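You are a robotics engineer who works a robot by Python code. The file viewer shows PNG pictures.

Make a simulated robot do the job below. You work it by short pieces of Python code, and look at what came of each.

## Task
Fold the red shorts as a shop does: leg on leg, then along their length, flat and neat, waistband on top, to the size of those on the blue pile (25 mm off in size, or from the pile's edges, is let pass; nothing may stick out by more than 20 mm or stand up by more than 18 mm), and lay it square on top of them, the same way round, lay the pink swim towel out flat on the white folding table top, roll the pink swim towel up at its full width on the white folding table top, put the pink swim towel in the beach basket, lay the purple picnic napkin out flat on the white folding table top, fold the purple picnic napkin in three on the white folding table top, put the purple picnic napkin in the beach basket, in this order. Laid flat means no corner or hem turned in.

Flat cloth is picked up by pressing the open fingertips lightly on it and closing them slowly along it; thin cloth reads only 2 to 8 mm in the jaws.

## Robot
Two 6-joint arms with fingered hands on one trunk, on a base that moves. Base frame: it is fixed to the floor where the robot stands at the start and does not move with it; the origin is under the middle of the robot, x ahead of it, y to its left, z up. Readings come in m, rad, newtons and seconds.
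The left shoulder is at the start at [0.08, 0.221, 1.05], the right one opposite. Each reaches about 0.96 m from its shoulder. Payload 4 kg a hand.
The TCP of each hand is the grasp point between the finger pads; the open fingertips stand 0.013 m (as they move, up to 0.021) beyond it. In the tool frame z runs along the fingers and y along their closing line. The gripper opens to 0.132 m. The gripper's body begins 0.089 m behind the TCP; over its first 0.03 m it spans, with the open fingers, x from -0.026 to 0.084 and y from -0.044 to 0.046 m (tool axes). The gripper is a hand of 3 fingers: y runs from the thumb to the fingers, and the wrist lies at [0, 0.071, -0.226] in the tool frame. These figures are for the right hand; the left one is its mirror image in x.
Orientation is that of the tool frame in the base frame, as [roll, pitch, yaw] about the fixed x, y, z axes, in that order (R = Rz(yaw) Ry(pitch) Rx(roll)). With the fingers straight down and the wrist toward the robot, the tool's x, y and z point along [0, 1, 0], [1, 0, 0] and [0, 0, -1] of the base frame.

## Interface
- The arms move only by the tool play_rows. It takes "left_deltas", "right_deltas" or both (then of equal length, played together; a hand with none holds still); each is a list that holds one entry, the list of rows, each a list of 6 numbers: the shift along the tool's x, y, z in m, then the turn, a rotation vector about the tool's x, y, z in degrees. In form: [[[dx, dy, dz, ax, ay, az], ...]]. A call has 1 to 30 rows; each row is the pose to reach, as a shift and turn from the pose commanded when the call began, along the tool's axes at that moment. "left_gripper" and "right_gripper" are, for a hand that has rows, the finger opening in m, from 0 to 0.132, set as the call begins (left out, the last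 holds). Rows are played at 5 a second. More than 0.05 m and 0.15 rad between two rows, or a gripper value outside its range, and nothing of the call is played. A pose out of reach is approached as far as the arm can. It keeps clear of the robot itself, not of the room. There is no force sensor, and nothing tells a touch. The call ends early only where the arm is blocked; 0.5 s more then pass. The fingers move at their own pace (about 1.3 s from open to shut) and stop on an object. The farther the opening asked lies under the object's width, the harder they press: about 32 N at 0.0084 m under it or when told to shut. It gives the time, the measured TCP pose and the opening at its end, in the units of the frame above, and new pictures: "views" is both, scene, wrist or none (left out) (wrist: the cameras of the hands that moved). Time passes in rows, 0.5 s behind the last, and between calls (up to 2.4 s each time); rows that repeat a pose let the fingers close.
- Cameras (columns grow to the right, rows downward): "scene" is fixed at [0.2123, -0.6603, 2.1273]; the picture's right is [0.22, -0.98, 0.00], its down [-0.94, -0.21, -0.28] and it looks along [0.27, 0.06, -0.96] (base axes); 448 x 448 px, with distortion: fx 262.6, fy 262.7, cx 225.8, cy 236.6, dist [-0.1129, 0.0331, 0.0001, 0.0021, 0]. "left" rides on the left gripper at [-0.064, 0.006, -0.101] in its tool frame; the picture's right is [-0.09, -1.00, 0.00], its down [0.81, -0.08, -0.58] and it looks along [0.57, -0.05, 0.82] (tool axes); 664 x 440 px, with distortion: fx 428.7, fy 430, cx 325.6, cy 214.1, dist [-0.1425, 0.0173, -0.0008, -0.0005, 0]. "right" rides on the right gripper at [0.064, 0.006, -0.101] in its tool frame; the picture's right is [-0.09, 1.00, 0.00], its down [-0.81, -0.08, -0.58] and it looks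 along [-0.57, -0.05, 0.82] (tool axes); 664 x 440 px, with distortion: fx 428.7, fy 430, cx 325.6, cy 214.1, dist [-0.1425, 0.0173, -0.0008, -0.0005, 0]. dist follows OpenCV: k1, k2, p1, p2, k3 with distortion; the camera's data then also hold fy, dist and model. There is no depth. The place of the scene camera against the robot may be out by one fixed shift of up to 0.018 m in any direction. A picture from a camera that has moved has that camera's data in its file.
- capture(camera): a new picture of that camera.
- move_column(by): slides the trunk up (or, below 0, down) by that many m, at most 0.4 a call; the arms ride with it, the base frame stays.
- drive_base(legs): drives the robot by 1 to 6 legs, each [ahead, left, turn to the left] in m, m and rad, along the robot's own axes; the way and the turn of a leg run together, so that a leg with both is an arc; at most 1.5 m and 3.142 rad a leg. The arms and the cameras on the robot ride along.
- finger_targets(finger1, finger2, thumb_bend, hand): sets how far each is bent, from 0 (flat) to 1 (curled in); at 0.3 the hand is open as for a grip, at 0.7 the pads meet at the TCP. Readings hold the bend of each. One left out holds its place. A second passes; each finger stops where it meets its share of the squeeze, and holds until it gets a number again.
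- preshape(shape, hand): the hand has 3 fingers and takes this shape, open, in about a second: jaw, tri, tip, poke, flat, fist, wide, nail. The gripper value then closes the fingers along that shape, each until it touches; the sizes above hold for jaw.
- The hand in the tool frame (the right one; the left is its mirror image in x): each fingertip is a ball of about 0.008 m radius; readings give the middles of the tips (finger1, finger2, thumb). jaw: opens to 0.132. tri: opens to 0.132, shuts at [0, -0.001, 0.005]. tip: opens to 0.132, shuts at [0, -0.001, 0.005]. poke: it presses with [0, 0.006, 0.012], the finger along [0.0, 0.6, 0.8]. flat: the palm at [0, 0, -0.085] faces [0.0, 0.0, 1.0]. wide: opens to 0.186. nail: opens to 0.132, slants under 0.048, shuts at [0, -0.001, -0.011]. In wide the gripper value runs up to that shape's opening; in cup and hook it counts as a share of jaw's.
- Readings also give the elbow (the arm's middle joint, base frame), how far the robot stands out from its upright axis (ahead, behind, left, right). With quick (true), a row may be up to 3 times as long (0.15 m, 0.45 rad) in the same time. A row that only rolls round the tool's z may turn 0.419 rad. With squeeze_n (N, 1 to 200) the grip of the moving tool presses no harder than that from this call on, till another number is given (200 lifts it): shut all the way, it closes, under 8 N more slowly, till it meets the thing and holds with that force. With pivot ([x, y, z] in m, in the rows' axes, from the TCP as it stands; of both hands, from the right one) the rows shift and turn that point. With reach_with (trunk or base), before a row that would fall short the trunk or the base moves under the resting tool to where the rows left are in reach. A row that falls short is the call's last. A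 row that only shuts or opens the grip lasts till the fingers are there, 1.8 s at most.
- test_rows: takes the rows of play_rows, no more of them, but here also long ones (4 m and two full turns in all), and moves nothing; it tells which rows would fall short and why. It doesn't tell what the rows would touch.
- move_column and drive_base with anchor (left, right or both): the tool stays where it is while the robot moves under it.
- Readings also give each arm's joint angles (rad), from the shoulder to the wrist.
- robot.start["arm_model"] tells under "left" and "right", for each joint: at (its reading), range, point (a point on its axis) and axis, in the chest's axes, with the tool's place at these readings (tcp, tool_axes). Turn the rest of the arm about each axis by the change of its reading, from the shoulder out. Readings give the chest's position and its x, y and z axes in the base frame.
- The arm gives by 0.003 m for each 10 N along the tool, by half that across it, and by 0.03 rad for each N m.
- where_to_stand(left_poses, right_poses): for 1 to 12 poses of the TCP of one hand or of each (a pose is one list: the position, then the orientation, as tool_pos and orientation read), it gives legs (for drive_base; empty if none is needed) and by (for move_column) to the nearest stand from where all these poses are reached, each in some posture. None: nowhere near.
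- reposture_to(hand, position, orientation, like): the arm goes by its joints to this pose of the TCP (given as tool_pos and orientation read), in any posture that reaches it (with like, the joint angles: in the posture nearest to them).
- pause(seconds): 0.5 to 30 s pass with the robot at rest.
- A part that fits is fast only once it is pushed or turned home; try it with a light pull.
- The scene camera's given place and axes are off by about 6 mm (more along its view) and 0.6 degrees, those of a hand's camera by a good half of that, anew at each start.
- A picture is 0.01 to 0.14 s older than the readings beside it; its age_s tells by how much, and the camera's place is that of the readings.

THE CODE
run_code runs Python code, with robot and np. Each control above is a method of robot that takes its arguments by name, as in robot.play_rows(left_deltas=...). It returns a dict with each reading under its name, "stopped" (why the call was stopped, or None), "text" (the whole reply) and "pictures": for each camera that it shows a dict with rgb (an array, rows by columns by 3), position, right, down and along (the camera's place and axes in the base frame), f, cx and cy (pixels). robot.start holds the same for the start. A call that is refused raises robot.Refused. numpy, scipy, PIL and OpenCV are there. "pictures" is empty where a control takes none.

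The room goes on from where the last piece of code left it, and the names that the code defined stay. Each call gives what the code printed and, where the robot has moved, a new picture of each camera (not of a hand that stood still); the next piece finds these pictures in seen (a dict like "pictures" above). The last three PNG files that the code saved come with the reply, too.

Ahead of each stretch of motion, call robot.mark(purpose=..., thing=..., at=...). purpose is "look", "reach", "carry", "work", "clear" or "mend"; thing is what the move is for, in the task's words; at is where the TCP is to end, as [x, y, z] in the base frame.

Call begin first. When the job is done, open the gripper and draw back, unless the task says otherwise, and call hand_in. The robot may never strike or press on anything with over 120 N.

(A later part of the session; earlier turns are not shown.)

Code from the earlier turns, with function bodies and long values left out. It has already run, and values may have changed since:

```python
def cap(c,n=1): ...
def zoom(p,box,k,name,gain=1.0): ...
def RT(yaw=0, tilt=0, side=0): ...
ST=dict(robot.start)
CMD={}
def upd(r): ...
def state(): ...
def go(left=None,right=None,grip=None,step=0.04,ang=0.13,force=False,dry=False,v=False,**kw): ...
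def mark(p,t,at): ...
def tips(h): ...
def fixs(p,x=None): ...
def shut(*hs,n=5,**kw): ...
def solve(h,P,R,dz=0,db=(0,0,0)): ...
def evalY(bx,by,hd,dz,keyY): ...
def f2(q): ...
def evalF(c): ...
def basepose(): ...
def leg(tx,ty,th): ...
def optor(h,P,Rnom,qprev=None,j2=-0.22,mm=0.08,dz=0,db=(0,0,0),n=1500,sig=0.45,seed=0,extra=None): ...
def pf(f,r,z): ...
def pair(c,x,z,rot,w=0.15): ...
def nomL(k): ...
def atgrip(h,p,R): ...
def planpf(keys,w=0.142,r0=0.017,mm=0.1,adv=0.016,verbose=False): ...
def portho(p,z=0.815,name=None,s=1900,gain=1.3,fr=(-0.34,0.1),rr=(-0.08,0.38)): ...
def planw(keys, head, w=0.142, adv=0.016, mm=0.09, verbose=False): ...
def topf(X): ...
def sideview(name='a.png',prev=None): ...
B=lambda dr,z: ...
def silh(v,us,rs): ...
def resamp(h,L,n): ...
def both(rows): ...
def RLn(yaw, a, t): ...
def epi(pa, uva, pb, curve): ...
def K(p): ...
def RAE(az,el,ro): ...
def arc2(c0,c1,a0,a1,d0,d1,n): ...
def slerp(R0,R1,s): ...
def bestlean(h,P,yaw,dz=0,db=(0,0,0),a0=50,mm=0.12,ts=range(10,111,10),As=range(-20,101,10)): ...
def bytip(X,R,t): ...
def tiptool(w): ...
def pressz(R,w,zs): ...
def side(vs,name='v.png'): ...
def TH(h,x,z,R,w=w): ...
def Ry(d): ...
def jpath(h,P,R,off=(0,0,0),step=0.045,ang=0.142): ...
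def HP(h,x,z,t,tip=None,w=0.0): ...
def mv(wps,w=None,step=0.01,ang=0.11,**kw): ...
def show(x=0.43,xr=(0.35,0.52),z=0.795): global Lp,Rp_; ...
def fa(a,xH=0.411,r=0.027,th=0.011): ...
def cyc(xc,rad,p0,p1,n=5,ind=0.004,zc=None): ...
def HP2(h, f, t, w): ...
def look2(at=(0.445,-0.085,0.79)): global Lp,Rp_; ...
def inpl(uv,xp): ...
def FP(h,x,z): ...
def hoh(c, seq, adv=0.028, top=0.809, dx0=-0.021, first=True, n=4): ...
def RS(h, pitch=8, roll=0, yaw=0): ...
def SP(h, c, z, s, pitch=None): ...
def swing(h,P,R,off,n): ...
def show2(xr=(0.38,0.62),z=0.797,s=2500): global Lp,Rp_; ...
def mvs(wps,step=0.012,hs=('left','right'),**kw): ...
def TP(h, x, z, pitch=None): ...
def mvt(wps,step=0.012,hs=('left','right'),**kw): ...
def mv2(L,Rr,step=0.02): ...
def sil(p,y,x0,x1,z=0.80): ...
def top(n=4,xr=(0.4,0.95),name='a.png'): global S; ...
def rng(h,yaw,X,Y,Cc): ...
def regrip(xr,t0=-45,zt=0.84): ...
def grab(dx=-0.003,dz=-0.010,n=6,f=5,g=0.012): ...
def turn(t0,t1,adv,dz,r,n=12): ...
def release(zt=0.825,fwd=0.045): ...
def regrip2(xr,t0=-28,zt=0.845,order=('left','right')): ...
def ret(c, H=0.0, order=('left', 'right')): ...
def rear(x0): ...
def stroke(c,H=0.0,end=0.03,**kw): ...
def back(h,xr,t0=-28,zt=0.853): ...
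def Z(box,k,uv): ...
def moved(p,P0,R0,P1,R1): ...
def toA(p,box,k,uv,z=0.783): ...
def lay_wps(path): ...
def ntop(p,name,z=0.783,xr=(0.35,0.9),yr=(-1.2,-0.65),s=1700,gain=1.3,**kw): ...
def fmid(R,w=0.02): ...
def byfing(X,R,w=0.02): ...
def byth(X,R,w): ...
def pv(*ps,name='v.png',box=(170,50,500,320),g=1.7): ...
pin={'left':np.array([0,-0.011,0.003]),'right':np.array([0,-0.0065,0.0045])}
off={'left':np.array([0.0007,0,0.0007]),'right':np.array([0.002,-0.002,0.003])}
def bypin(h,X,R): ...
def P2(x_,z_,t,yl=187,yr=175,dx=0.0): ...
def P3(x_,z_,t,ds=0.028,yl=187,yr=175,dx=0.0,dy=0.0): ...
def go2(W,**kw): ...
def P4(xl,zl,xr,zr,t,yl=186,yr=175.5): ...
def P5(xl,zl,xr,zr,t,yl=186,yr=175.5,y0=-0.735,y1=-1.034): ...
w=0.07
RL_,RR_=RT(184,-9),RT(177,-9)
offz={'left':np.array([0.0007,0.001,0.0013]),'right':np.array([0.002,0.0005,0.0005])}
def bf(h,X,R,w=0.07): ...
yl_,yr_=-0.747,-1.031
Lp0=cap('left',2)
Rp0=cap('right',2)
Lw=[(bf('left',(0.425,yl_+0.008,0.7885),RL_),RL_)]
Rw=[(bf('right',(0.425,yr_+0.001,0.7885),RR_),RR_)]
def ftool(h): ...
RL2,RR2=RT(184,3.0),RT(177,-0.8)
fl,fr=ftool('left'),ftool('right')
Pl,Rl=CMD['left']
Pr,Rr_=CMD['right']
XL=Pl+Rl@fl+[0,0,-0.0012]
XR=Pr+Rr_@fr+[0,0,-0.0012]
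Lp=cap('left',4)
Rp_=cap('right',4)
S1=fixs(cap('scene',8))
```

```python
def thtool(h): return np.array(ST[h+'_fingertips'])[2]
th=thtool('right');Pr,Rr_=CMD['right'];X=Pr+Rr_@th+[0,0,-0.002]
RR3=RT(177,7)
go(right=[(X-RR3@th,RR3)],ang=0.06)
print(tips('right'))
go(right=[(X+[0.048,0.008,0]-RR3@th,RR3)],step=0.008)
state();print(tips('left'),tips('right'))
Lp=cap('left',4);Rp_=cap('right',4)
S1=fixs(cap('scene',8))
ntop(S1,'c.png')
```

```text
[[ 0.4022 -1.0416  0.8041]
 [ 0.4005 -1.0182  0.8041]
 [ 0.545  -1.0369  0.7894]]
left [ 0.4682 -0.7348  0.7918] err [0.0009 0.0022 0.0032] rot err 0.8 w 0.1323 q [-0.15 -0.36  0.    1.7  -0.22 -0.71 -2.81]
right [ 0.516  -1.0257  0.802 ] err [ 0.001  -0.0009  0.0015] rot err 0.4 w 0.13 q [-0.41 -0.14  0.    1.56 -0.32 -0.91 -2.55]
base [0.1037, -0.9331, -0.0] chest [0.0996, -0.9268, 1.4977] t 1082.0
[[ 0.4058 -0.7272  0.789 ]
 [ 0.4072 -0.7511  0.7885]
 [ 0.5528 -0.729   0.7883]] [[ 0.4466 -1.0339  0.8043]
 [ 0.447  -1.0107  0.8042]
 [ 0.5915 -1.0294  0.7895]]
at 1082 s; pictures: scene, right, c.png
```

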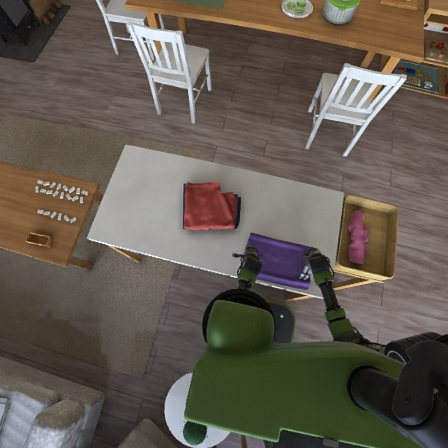

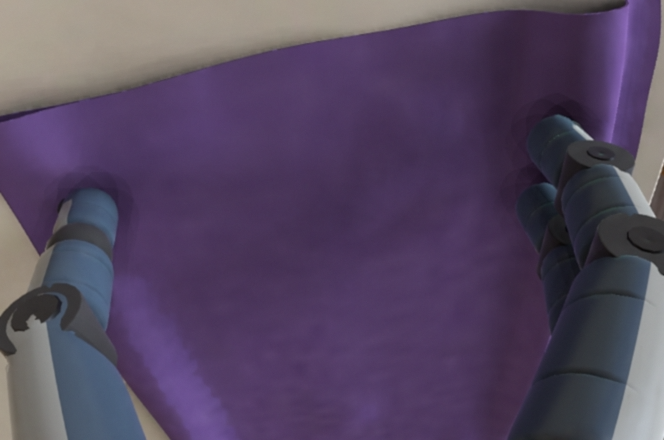

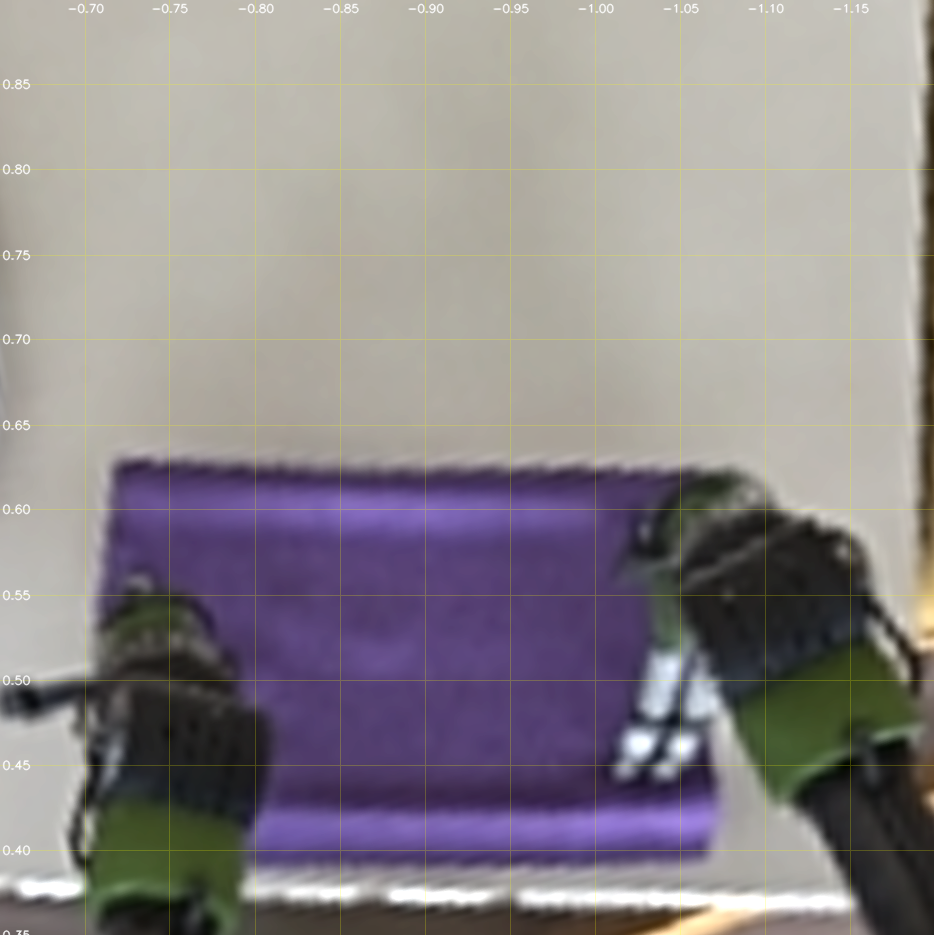

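```python
Pr,Rr_=CMD['right']
w=0.07;RR_=RT(177,0.8)
Rw=[(Pr+[-0.005,0,0.018],RT(177,4)),(bf('right',(0.413,-1.03,0.812),RR_),RR_),(bf('right',(0.41,-1.035,0.798),RR_),RR_),(bf('right',(0.404,-1.035,0.7875),RR_),RR_)]
go(right=Rw[:1],step=0.02)
go(right=Rw[1:],grip={'right':w},step=[0.016,0.008,0.006])
print(tips('right'),ST['right_bend'])
upd(robot.finger_targets(finger1=0.32,finger2=0.32,hand='left'))
upd(robot.finger_targets(finger1=0.43,finger2=0.43,hand='right'))
state();print(tips('left'),tips('right'))
Lp=cap('left',4);Rp_=cap('right',4)
S1=fixs(cap('scene',8))
ntop(S1,'c.png')
```

```text
[[ 0.4036 -1.0484  0.7892]
 [ 0.406  -1.0239  0.7892]
 [ 0.491  -1.0408  0.7897]] [0.49, 0.49, 0.49]
left [ 0.4682 -0.7347  0.7917] err [0.0009 0.0023 0.0031] rot err 0.8 w 0.1413 q [-0.15 -0.36  0.    1.7  -0.22 -0.71 -2.81]
right [ 0.447  -1.0381  0.7938] err [ 0.002  -0.0003  0.0024] rot err 0.2 w 0.0811 q [-0.53 -0.36  0.    1.7  -0.5  -0.8  -2.31]
base [0.1037, -0.9331, -0.0] chest [0.0994, -0.9269, 1.4977] t 1087.4
[[ 0.3963 -0.7273  0.7894]
 [ 0.3982 -0.7517  0.7885]
 [ 0.5527 -0.7292  0.7896]] [[ 0.3947 -1.0475  0.7898]
 [ 0.3952 -1.0235  0.7898]
 [ 0.4909 -1.0407  0.7891]]
at 1087 s; pictures: scene, right, left, c.png
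```

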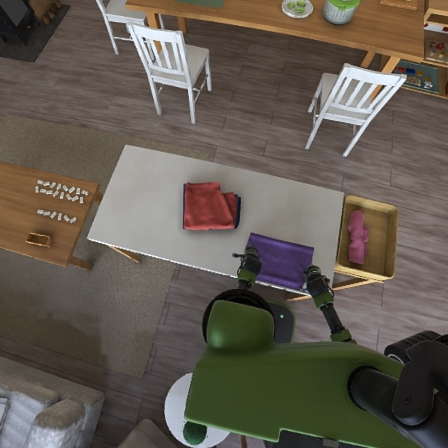

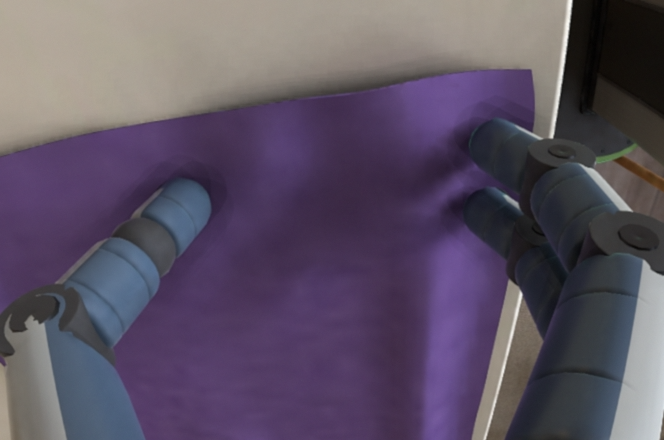

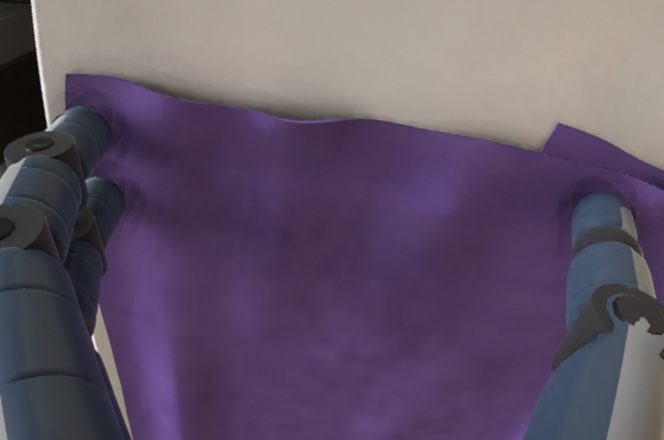

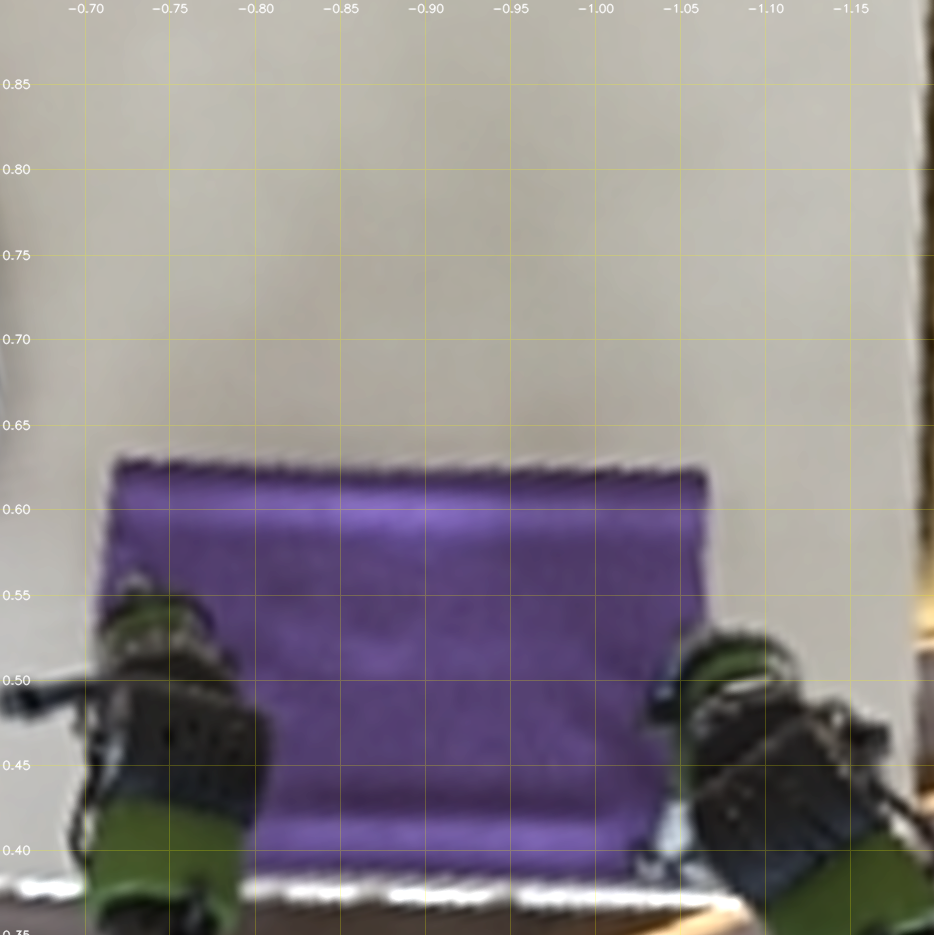

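```python
mark('reach','purple picnic napkin',(0.49,-0.885,0.81))
Pl,Rl=CMD['left'];Pr,Rr_=CMD['right']
go(left=[(Pl+[0,0,0.018],Rl)],right=[(Pr+[0,0,0.018],Rr_)],step=0.018)
RlP,RrP=RT(181,1.5),RT(178,1.5)
go(left=[((0.489,-0.732,0.835),RlP)],right=[((0.487,-1.043,0.835),RrP)],grip={'left':0.037,'right':0.037},step=0.012)
state();print(tips('left'),tips('right'))
Lp=cap('left',6);Rp_=cap('right',6)
ntop(Lp,'a.png',xr=(0.36,0.66),yr=(-0.9,-0.67),s=3500,gain=1.7,grid=0.02,pts=[t[:2] for t in tips('left')])
ntop(Rp_,'b.png',xr=(0.36,0.66),yr=(-1.11,-0.88),s=3500,gain=1.7,grid=0.02,pts=[t[:2] for t in tips('right')])
S1=fixs(cap('scene',8))
ntop(S1,'c.png')
```

```text
left [ 0.49   -0.7303  0.8374] err [0.001  0.0017 0.0024] rot err 0.4 w 0.0412 q [-0.1  -0.35  0.    1.83 -0.11 -0.82 -2.98]
right [ 0.4889 -1.043   0.8353] err [0.0019 0.     0.0003] rot err 0.3 w 0.0358 q [-0.42 -0.29  0.    1.78 -0.36 -0.9  -2.54]
base [0.1037, -0.9331, -0.0] chest [0.1006, -0.9274, 1.4979] t 1089.7
[[ 0.4594 -0.7181  0.8327]
 [ 0.4622 -0.7418  0.8318]
 [ 0.5204 -0.7298  0.8335]] [[ 0.4613 -1.0545  0.8301]
 [ 0.4617 -1.0298  0.8312]
 [ 0.5161 -1.0437  0.8307]]
at 1090 s; pictures: scene, right, left, a.png, b.png, c.png
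```

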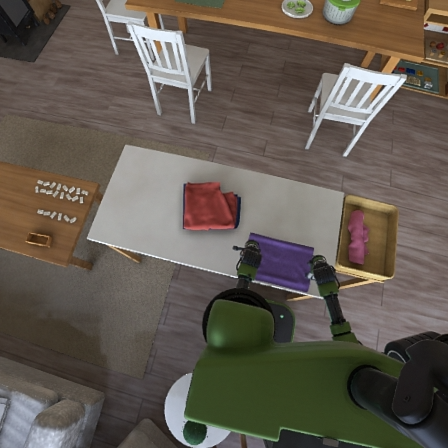

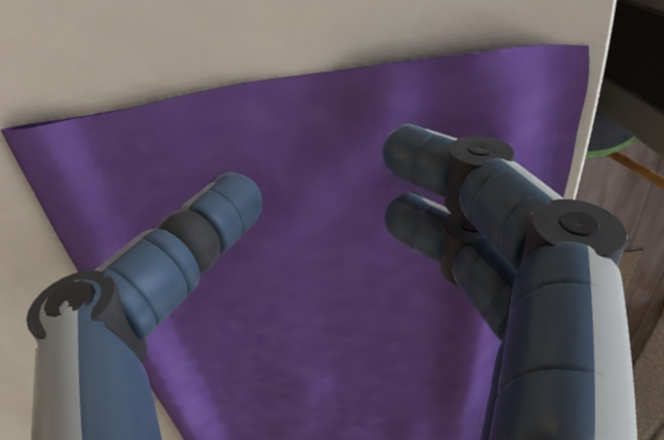

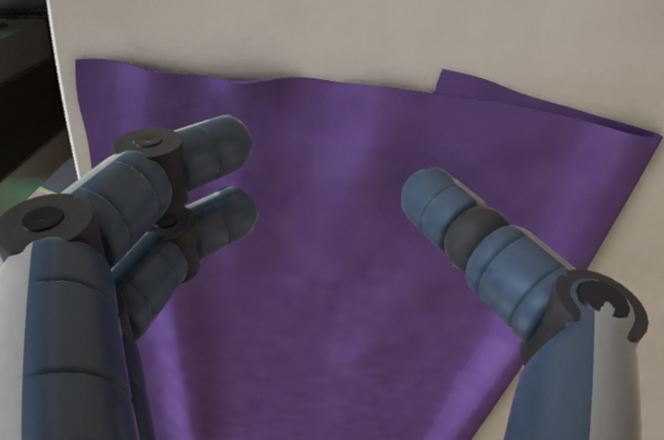

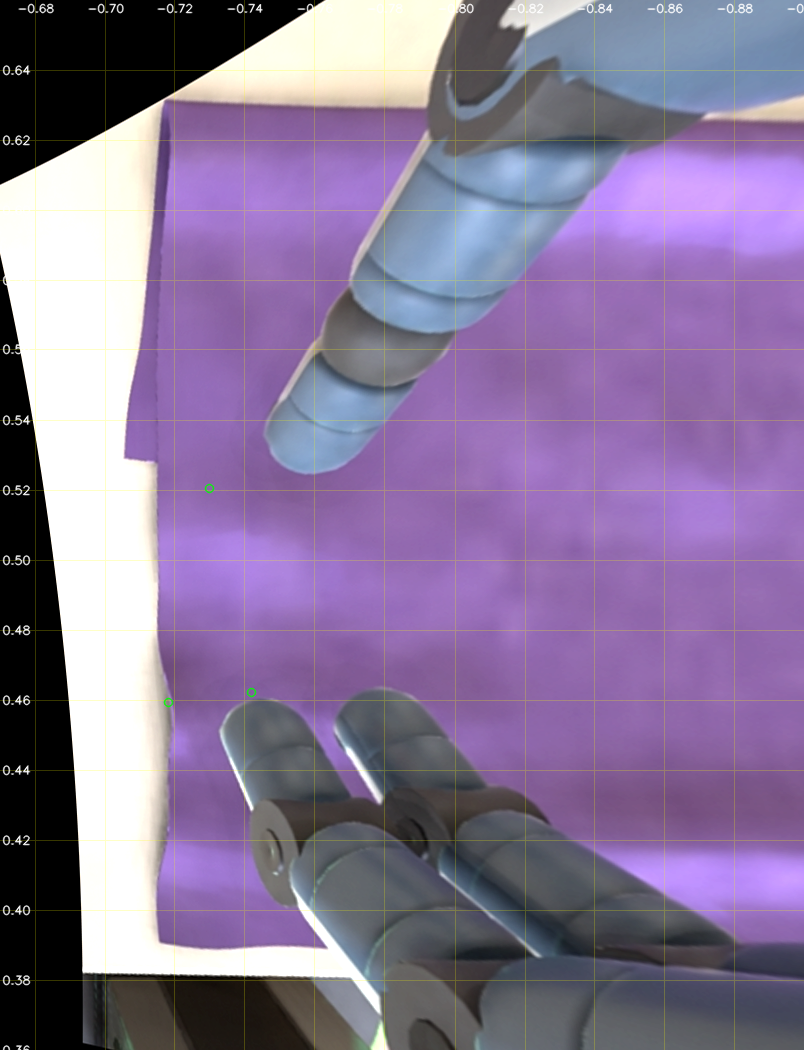

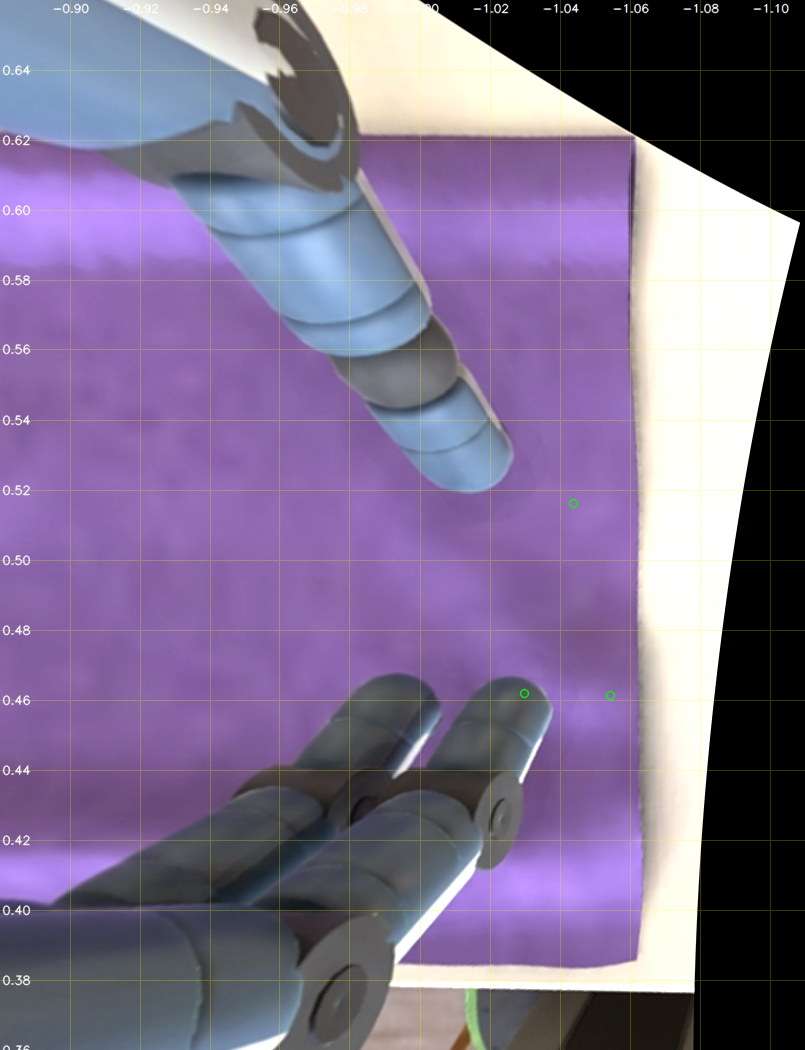

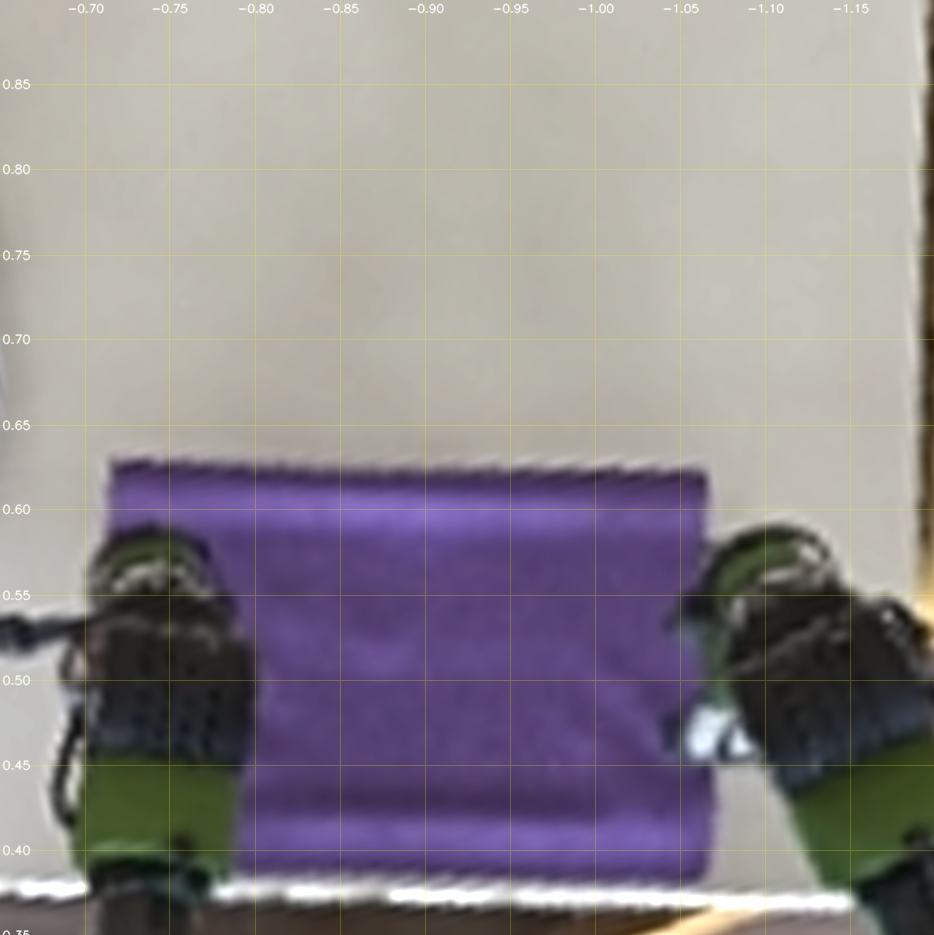

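```python
print(state())
import inspect
print(pin,off)
S=cap('scene',3); Lp=cap('left',2); Rp_=cap('right',2)
pv(Lp,Rp_)
```

```text
left [ 0.49   -0.7303  0.8374] err [0.001  0.0017 0.0024] rot err 0.4 w 0.0412 q [-0.1  -0.35  0.    1.83 -0.11 -0.82 -2.98]
right [ 0.4889 -1.043   0.8353] err [0.0019 0.     0.0003] rot err 0.3 w 0.0358 q [-0.42 -0.29  0.    1.78 -0.36 -0.9  -2.54]
base [0.1037, -0.9331, -0.0] chest [0.1006, -0.9274, 1.4979] t 1089.7
None
{'left': array([ 0.   , -0.011,  0.003]), 'right': array([ 0.    , -0.0065,  0.0045])} {'left': array([0.0007, 0.    , 0.0007]), 'right': array([ 0.002, -0.002,  0.003])}
at 1090 s; pictures: v.png
```

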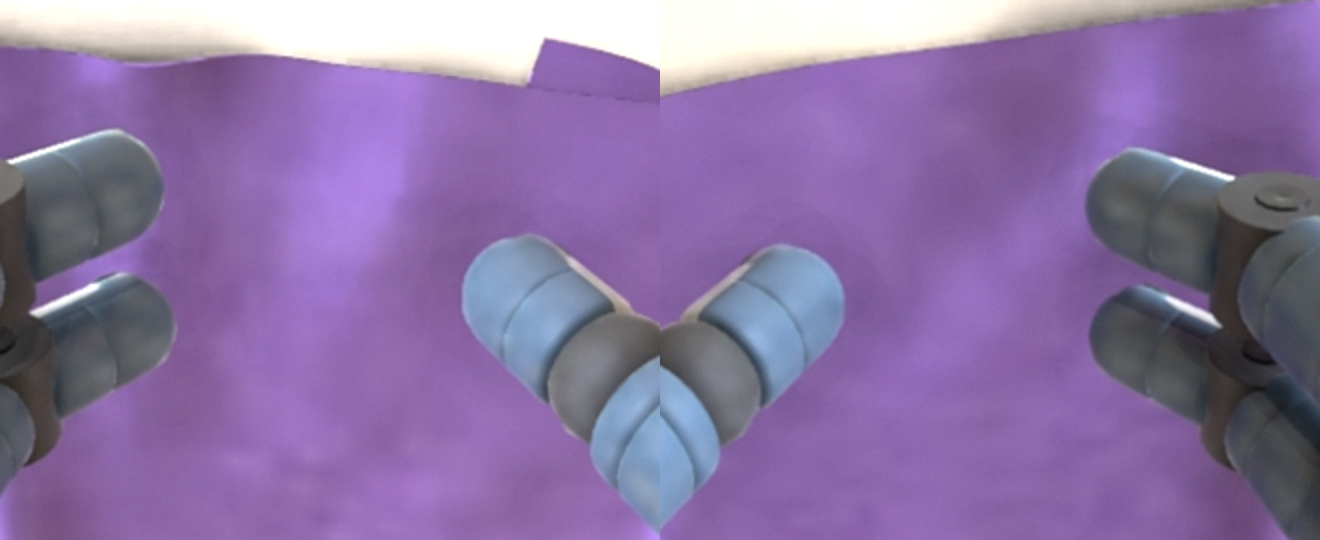

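```python
a=ntop(Lp,'a.png',xr=(0.33,0.70),yr=(-1.12,-0.65),s=2000,grid=0.02)
b=ntop(Rp_,'b.png',xr=(0.33,0.70),yr=(-1.12,-0.65),s=2000,grid=0.02)
from PIL import Image
Image.fromarray(S['rgb']).resize((1120,1120),Image.BICUBIC).save('c.png')
print(tips('left'),tips('right'))
```

```text
[[ 0.4594 -0.7181  0.8327]
 [ 0.4622 -0.7418  0.8318]
 [ 0.5204 -0.7298  0.8335]] [[ 0.4613 -1.0545  0.8301]
 [ 0.4617 -1.0298  0.8312]
 [ 0.5161 -1.0437  0.8307]]
at 1090 s; pictures: a.png, b.png, c.png
```

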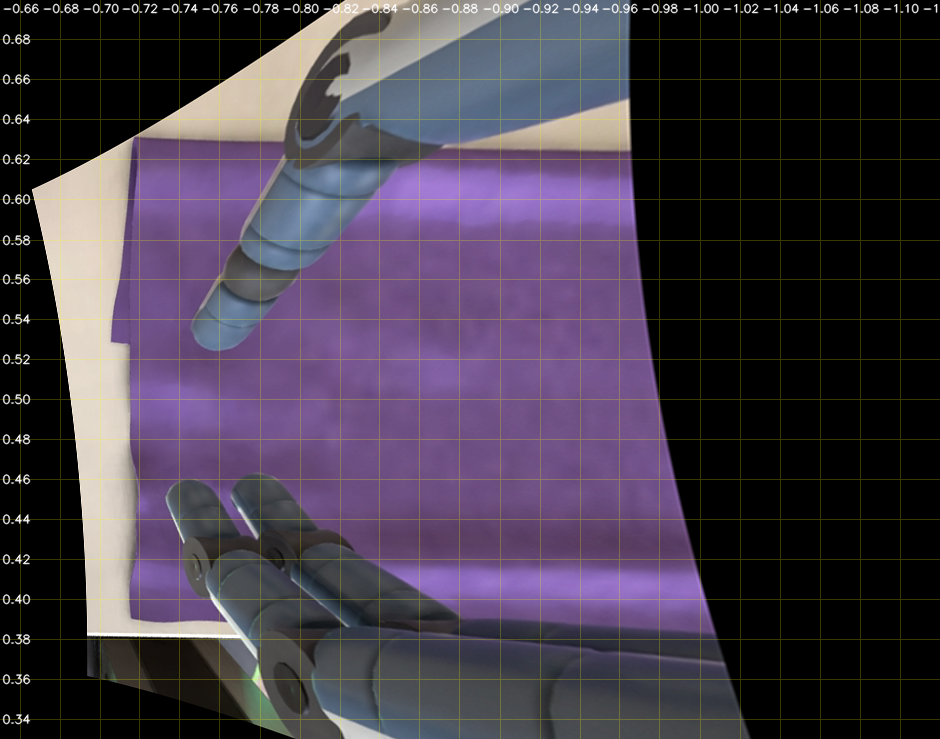

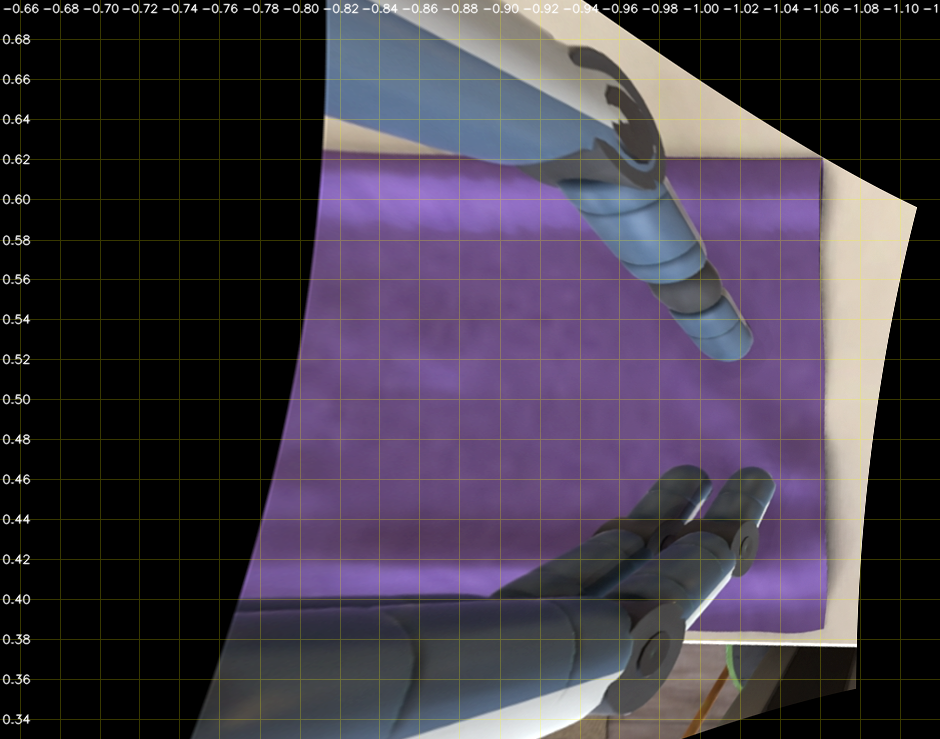

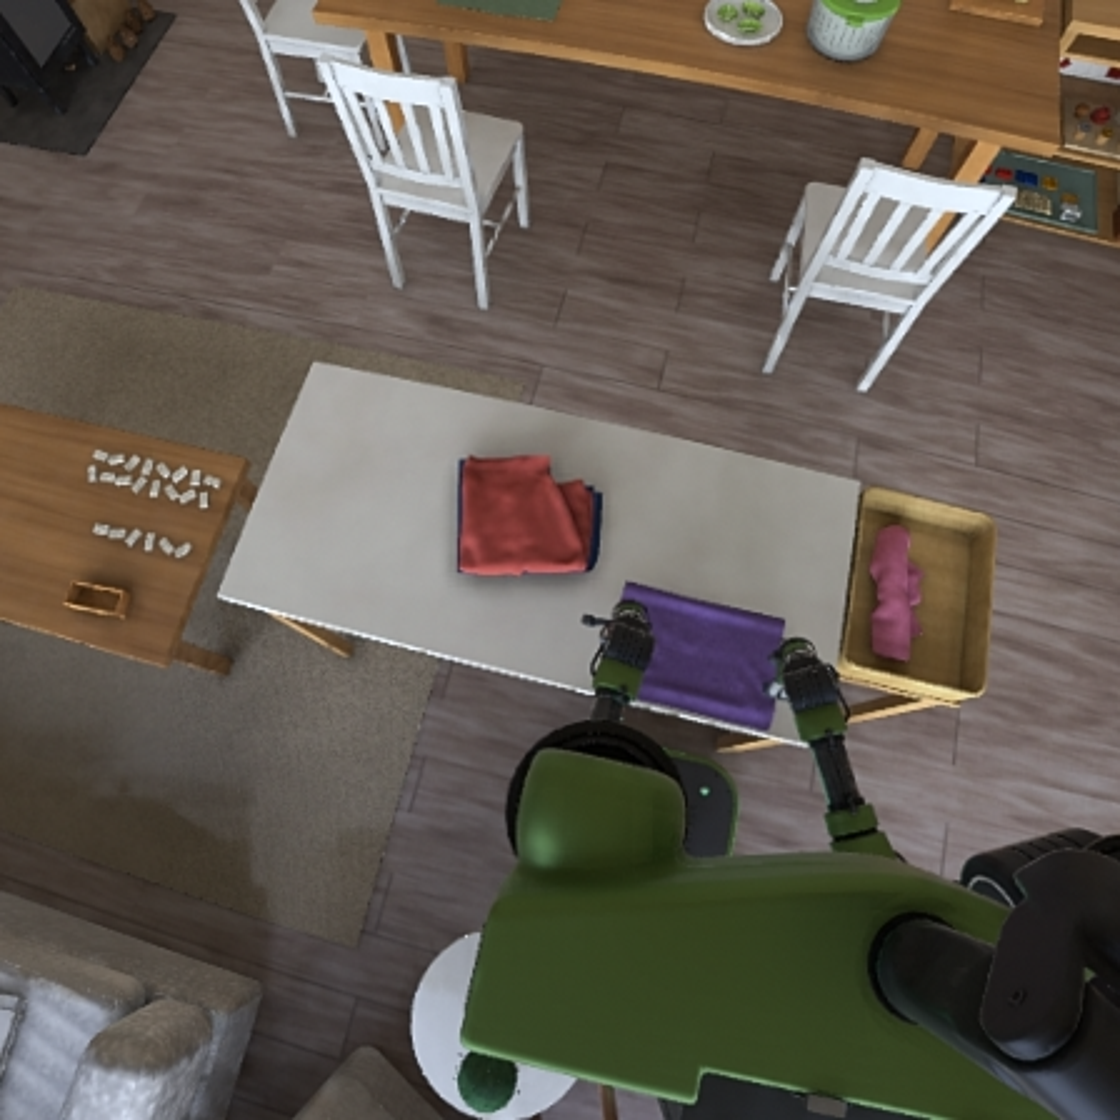

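```python
mark('reach','purple picnic napkin',[0.493,-0.739,0.79])
RL_=RT(184,2.3);RR_=RT(178,1.5)
go(left=[(np.array([0.492,-0.740,0.803]),RL_)],right=[(np.array([0.487,-1.040,0.803]),RR_)],step=0.02)
print(tips('left'),tips('right'));state()
Lp=cap('left',2); Rp_=cap('right',2)
pv(Lp,Rp_)
```

```text
[[ 0.4664 -0.7276  0.8021]
 [ 0.4678 -0.7519  0.8018]
 [ 0.5211 -0.7364  0.8006]] [[ 0.4612 -1.0514  0.7974]
 [ 0.4618 -1.0267  0.7986]
 [ 0.5161 -1.0408  0.7979]]
left [ 0.4934 -0.7379  0.806 ] err [0.0014 0.0021 0.003 ] rot err 0.4 w 0.037 q [-0.14 -0.31  0.    1.71 -0.19 -0.76 -2.84]
right [ 0.4889 -1.04    0.8026] err [ 0.0019  0.     -0.0004] rot err 0.2 w 0.0359 q [-0.43 -0.27  0.    1.66 -0.39 -0.82 -2.49]
base [0.1037, -0.9331, -0.0] chest [0.1007, -0.9275, 1.4979] t 1090.7
at 1091 s; pictures: scene, right, left, v.png
```

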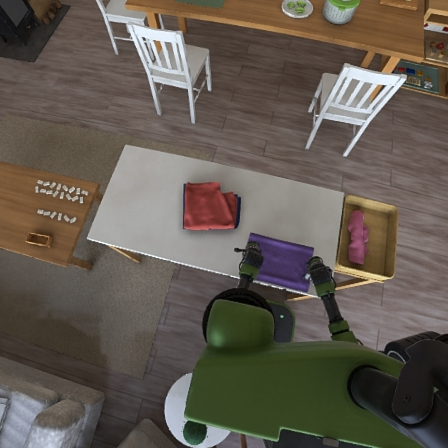

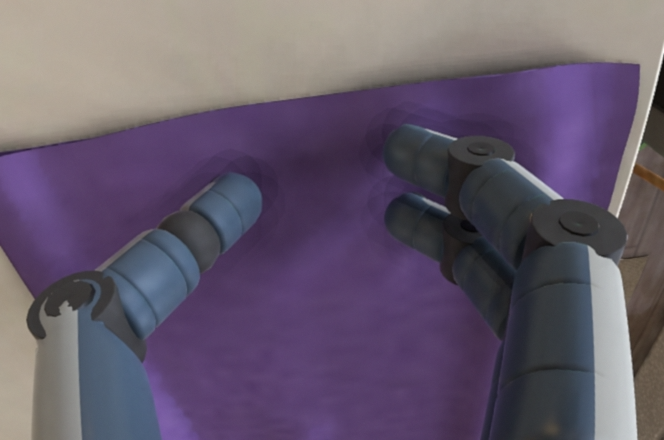

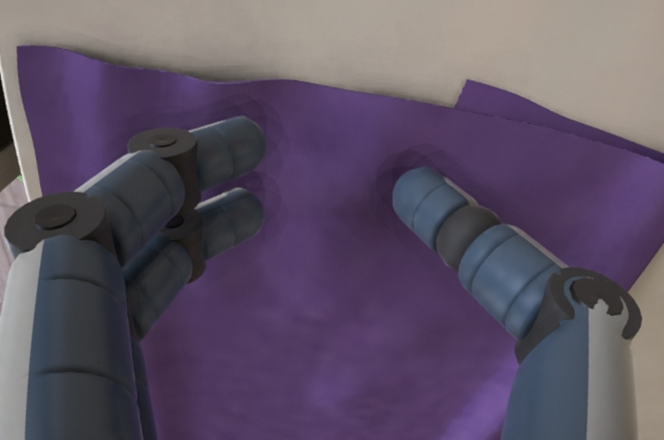

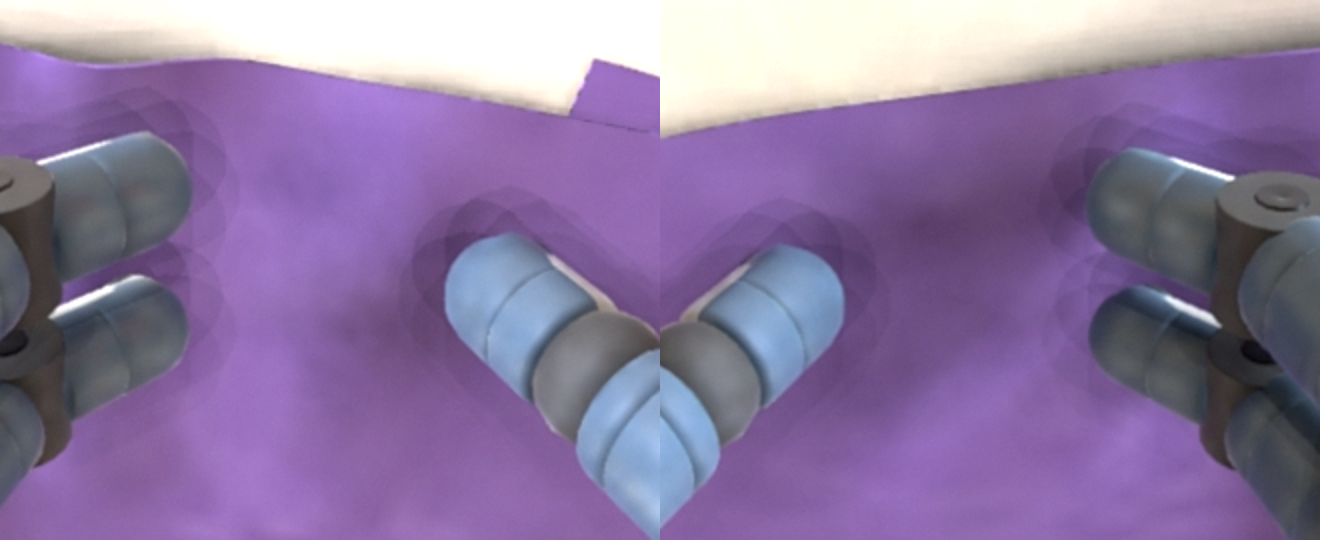

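```python
RL_=RT(184,1.5)
go(left=[(np.array([0.492,-0.740,0.7885]),RL_)],right=[(np.array([0.487,-1.040,0.7915]),RR_)],step=0.008)
print(tips('left'),tips('right'));state()
shut('left','right',n=6,squeeze_n=14)
print(tips('left'),tips('right'));state()
Lp=cap('left',2); Rp_=cap('right',2)
pv(Lp,Rp_)
```

```text
[[ 0.4667 -0.7275  0.7909]
 [ 0.4681 -0.7518  0.7906]
 [ 0.5201 -0.7359  0.7926]] [[ 0.4619 -1.0523  0.7897]
 [ 0.4624 -1.0276  0.7908]
 [ 0.5152 -1.042   0.7908]]
left [ 0.4936 -0.7378  0.7954] err [0.0016 0.0022 0.0069] rot err 0.7 w 0.0372 q [-0.14 -0.31  0.    1.67 -0.21 -0.7  -2.82]
right [ 0.4895 -1.0409  0.7951] err [ 0.0025 -0.0009  0.0036] rot err 0.6 w 0.0363 q [-0.43 -0.26  0.    1.63 -0.41 -0.79 -2.47]
base [0.1037, -0.9331, -0.0] chest [0.0998, -0.9281, 1.4996] t 1091.7
left w 0.0127 [[-0.0121, 0.0048, 0.0049], [0.0127, 0.0047, 0.0062], [0.0007, -0.0243, 0.0032]]
right w 0.0 [[0.0118, 0.0061, 0.0063], [-0.0125, 0.0072, 0.0065], [-0.0003, -0.0129, 0.0051]]
[[ 0.4875 -0.7258  0.7894]
 [ 0.4892 -0.7506  0.788 ]
 [ 0.5174 -0.7367  0.7906]] [[ 0.4832 -1.0507  0.7891]
 [ 0.483  -1.0264  0.7888]
 [ 0.5027 -1.0393  0.7898]]
left [ 0.4932 -0.7376  0.7942] err [0.0012 0.0024 0.0057] rot err 0.6 w 0.0127 q [-0.14 -0.31  0.    1.67 -0.21 -0.7  -2.82]
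right [ 0.4899 -1.0391  0.7952] err [0.0029 0.0009 0.0037] rot err 0.3 w 0.0 q [-0.43 -0.26  0.    1.63 -0.41 -0.79 -2.47]
base [0.1036, -0.9331, -0.0] chest [0.0987, -0.928, 1.4996] t 1093.6
at 1094 s; pictures: scene, right, left, v.png
```

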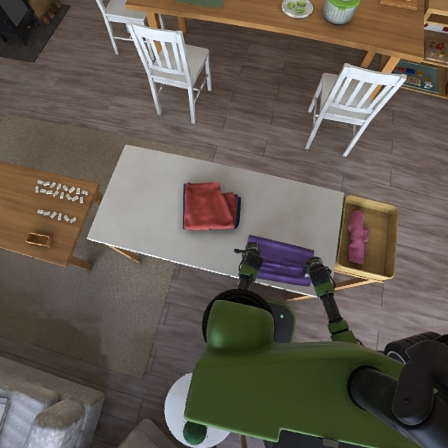

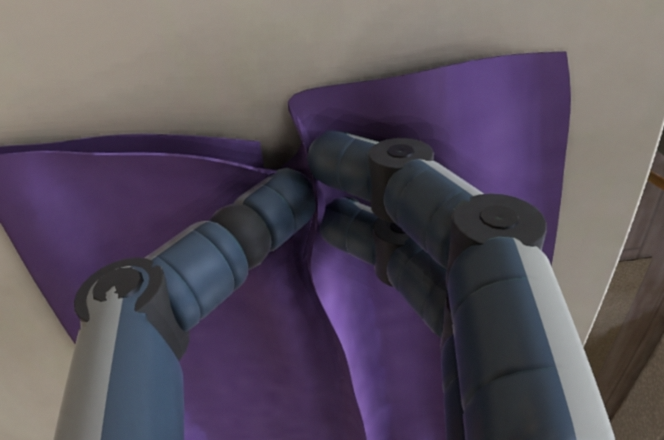

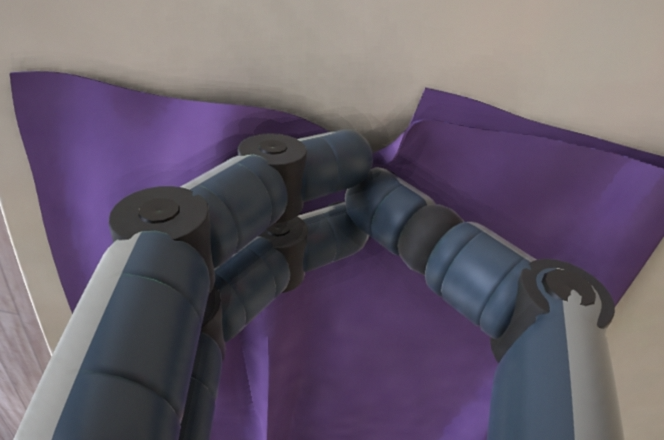

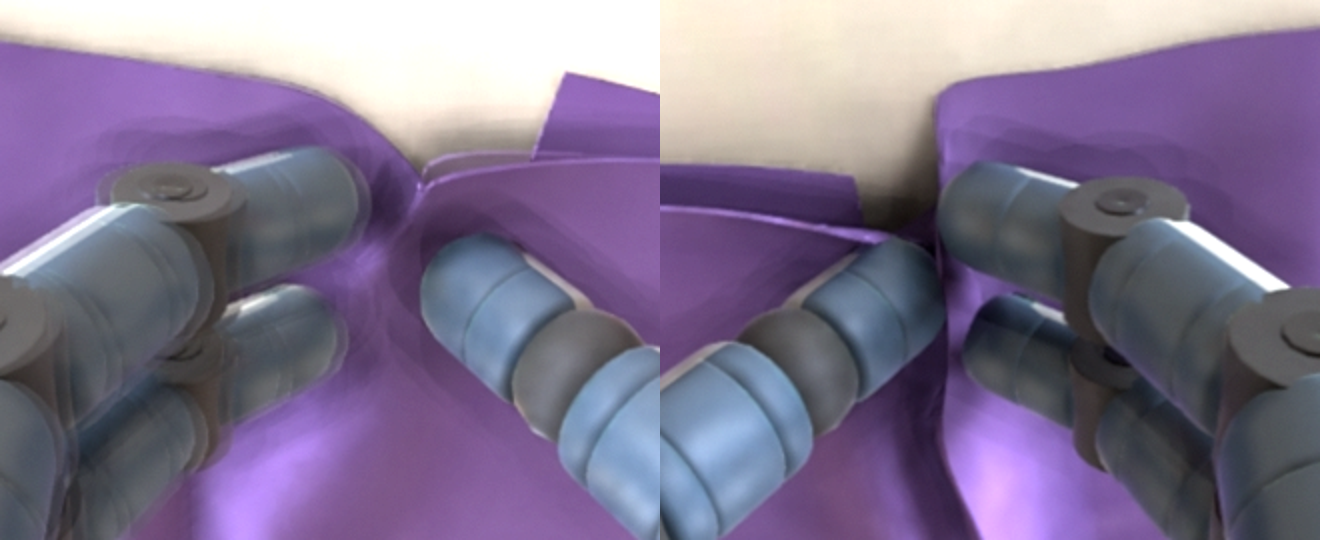

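```python
upd(robot.pause(seconds=0.5))
print(ST['left_fingertips'],ST['right_fingertips']);print(tips('left'),tips('right'));state()
Lp=cap('left',2); Rp_=cap('right',2)
pv(Lp,Rp_,box=(220,80,480,300))
a=ntop(Lp,'a.png',xr=(0.33,0.70),yr=(-1.12,-0.65),s=2000,grid=0.02)
b=ntop(Rp_,'b.png',xr=(0.33,0.70),yr=(-1.12,-0.65),s=2000,grid=0.02)
```

```text
[[-0.0106, -0.0025, 0.0024], [0.0117, -0.0052, 0.0004], [0.0004, -0.0133, 0.0006]] [[0.0121, 0.0041, 0.0048], [-0.0115, 0.0066, 0.0044], [0.0, -0.0101, 0.0044]]
[[ 0.4952 -0.7281  0.7894]
 [ 0.4993 -0.7501  0.7913]
 [ 0.5067 -0.7383  0.7909]] [[ 0.4853 -1.0514  0.7901]
 [ 0.4836 -1.0278  0.7905]
 [ 0.4999 -1.0399  0.7902]]
left [ 0.4934 -0.7388  0.7918] err [0.0014 0.0012 0.0033] rot err 0.4 w 0.0052 q [-0.14 -0.3   0.    1.66 -0.21 -0.7  -2.82]
right [ 0.4899 -1.0395  0.7948] err [0.0029 0.0005 0.0033] rot err 0.2 w 0.0 q [-0.43 -0.26  0.    1.63 -0.41 -0.79 -2.47]
base [0.1037, -0.9331, -0.0] chest [0.0991, -0.9274, 1.4981] t 1095.1
at 1095 s; pictures: scene, v.png, a.png, b.png
```

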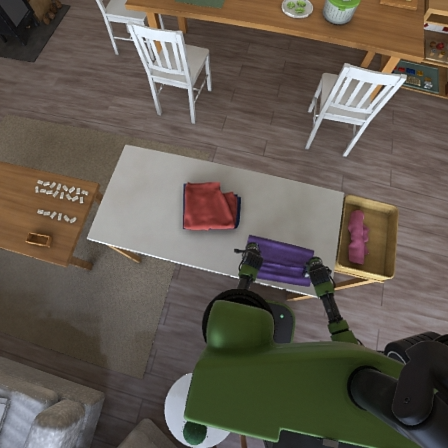

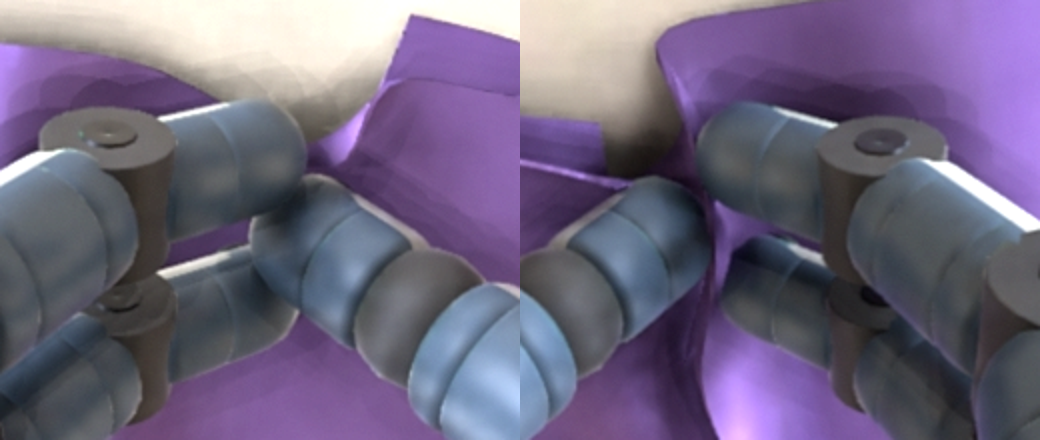

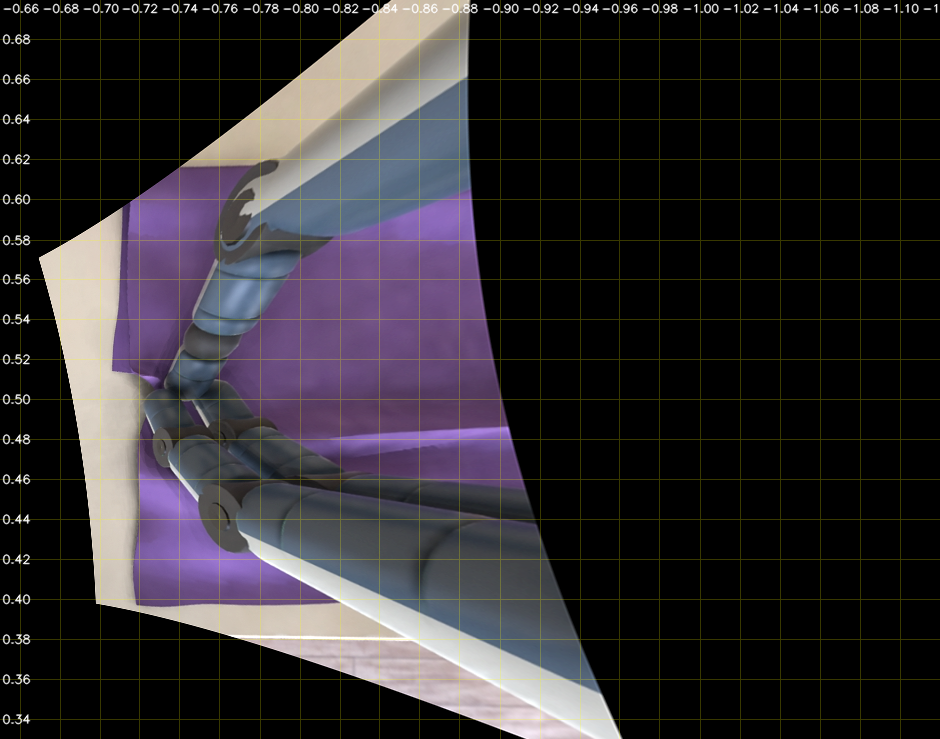

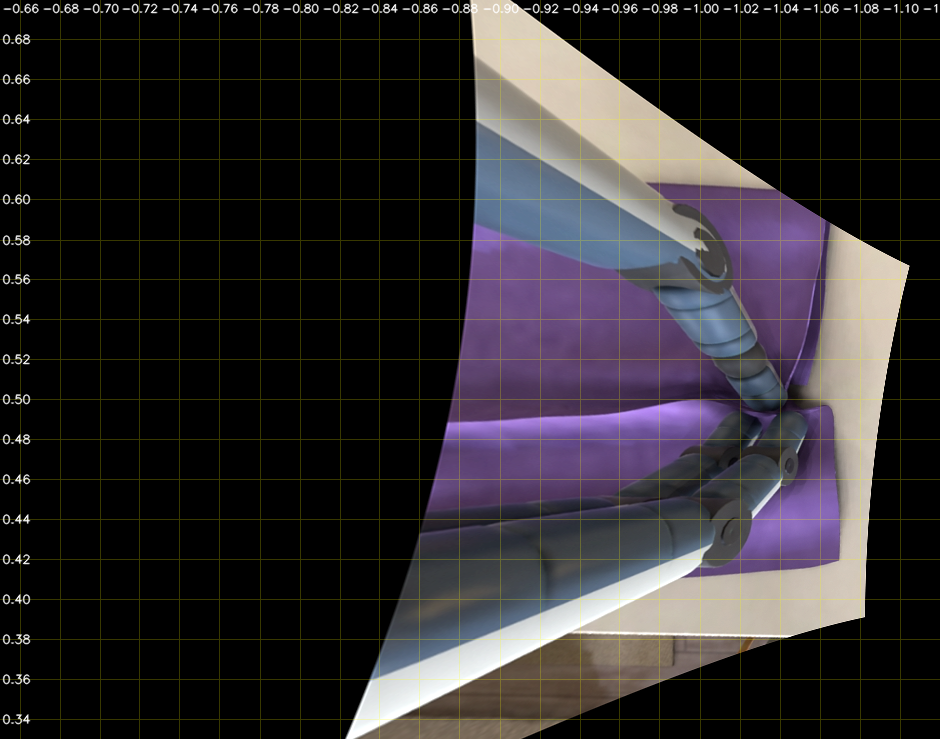

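```python
mark('mend','purple picnic napkin',[0.485,-0.742,0.812])
go(left=[(np.array([0.491,-0.741,0.806]),RL_)],step=0.009)
go(left=[(np.array([0.483,-0.744,0.813]),RL_)],step=0.005,grip={'left':0.042})
print(tips('left'),tips('right'));state()
Lp=cap('left',2); Rp_=cap('right',2)
a=ntop(Lp,'a.png',xr=(0.36,0.66),yr=(-0.95,-0.68),s=3000,grid=0.02)
zoom(Lp,(100,20,560,440),2.2,'b.png',1.6)
```

```text
[[ 0.4546 -0.7324  0.8108]
 [ 0.4554 -0.7561  0.8106]
 [ 0.5129 -0.7402  0.8108]] [[ 0.4854 -1.0513  0.7901]
 [ 0.4837 -1.0277  0.7905]
 [ 0.5    -1.0397  0.7902]]
left [ 0.4838 -0.7424  0.8152] err [0.0008 0.0016 0.0022] rot err 0.3 w 0.0421 q [-0.17 -0.34  0.    1.76 -0.21 -0.77 -2.81]
right [ 0.49   -1.0394  0.7948] err [0.003  0.0006 0.0033] rot err 0.3 w 0.0 q [-0.43 -0.26  0.    1.63 -0.41 -0.79 -2.47]
base [0.1037, -0.9331, -0.0] chest [0.0993, -0.9272, 1.4981] t 1097.4
at 1097 s; pictures: scene, left, a.png, b.png
```

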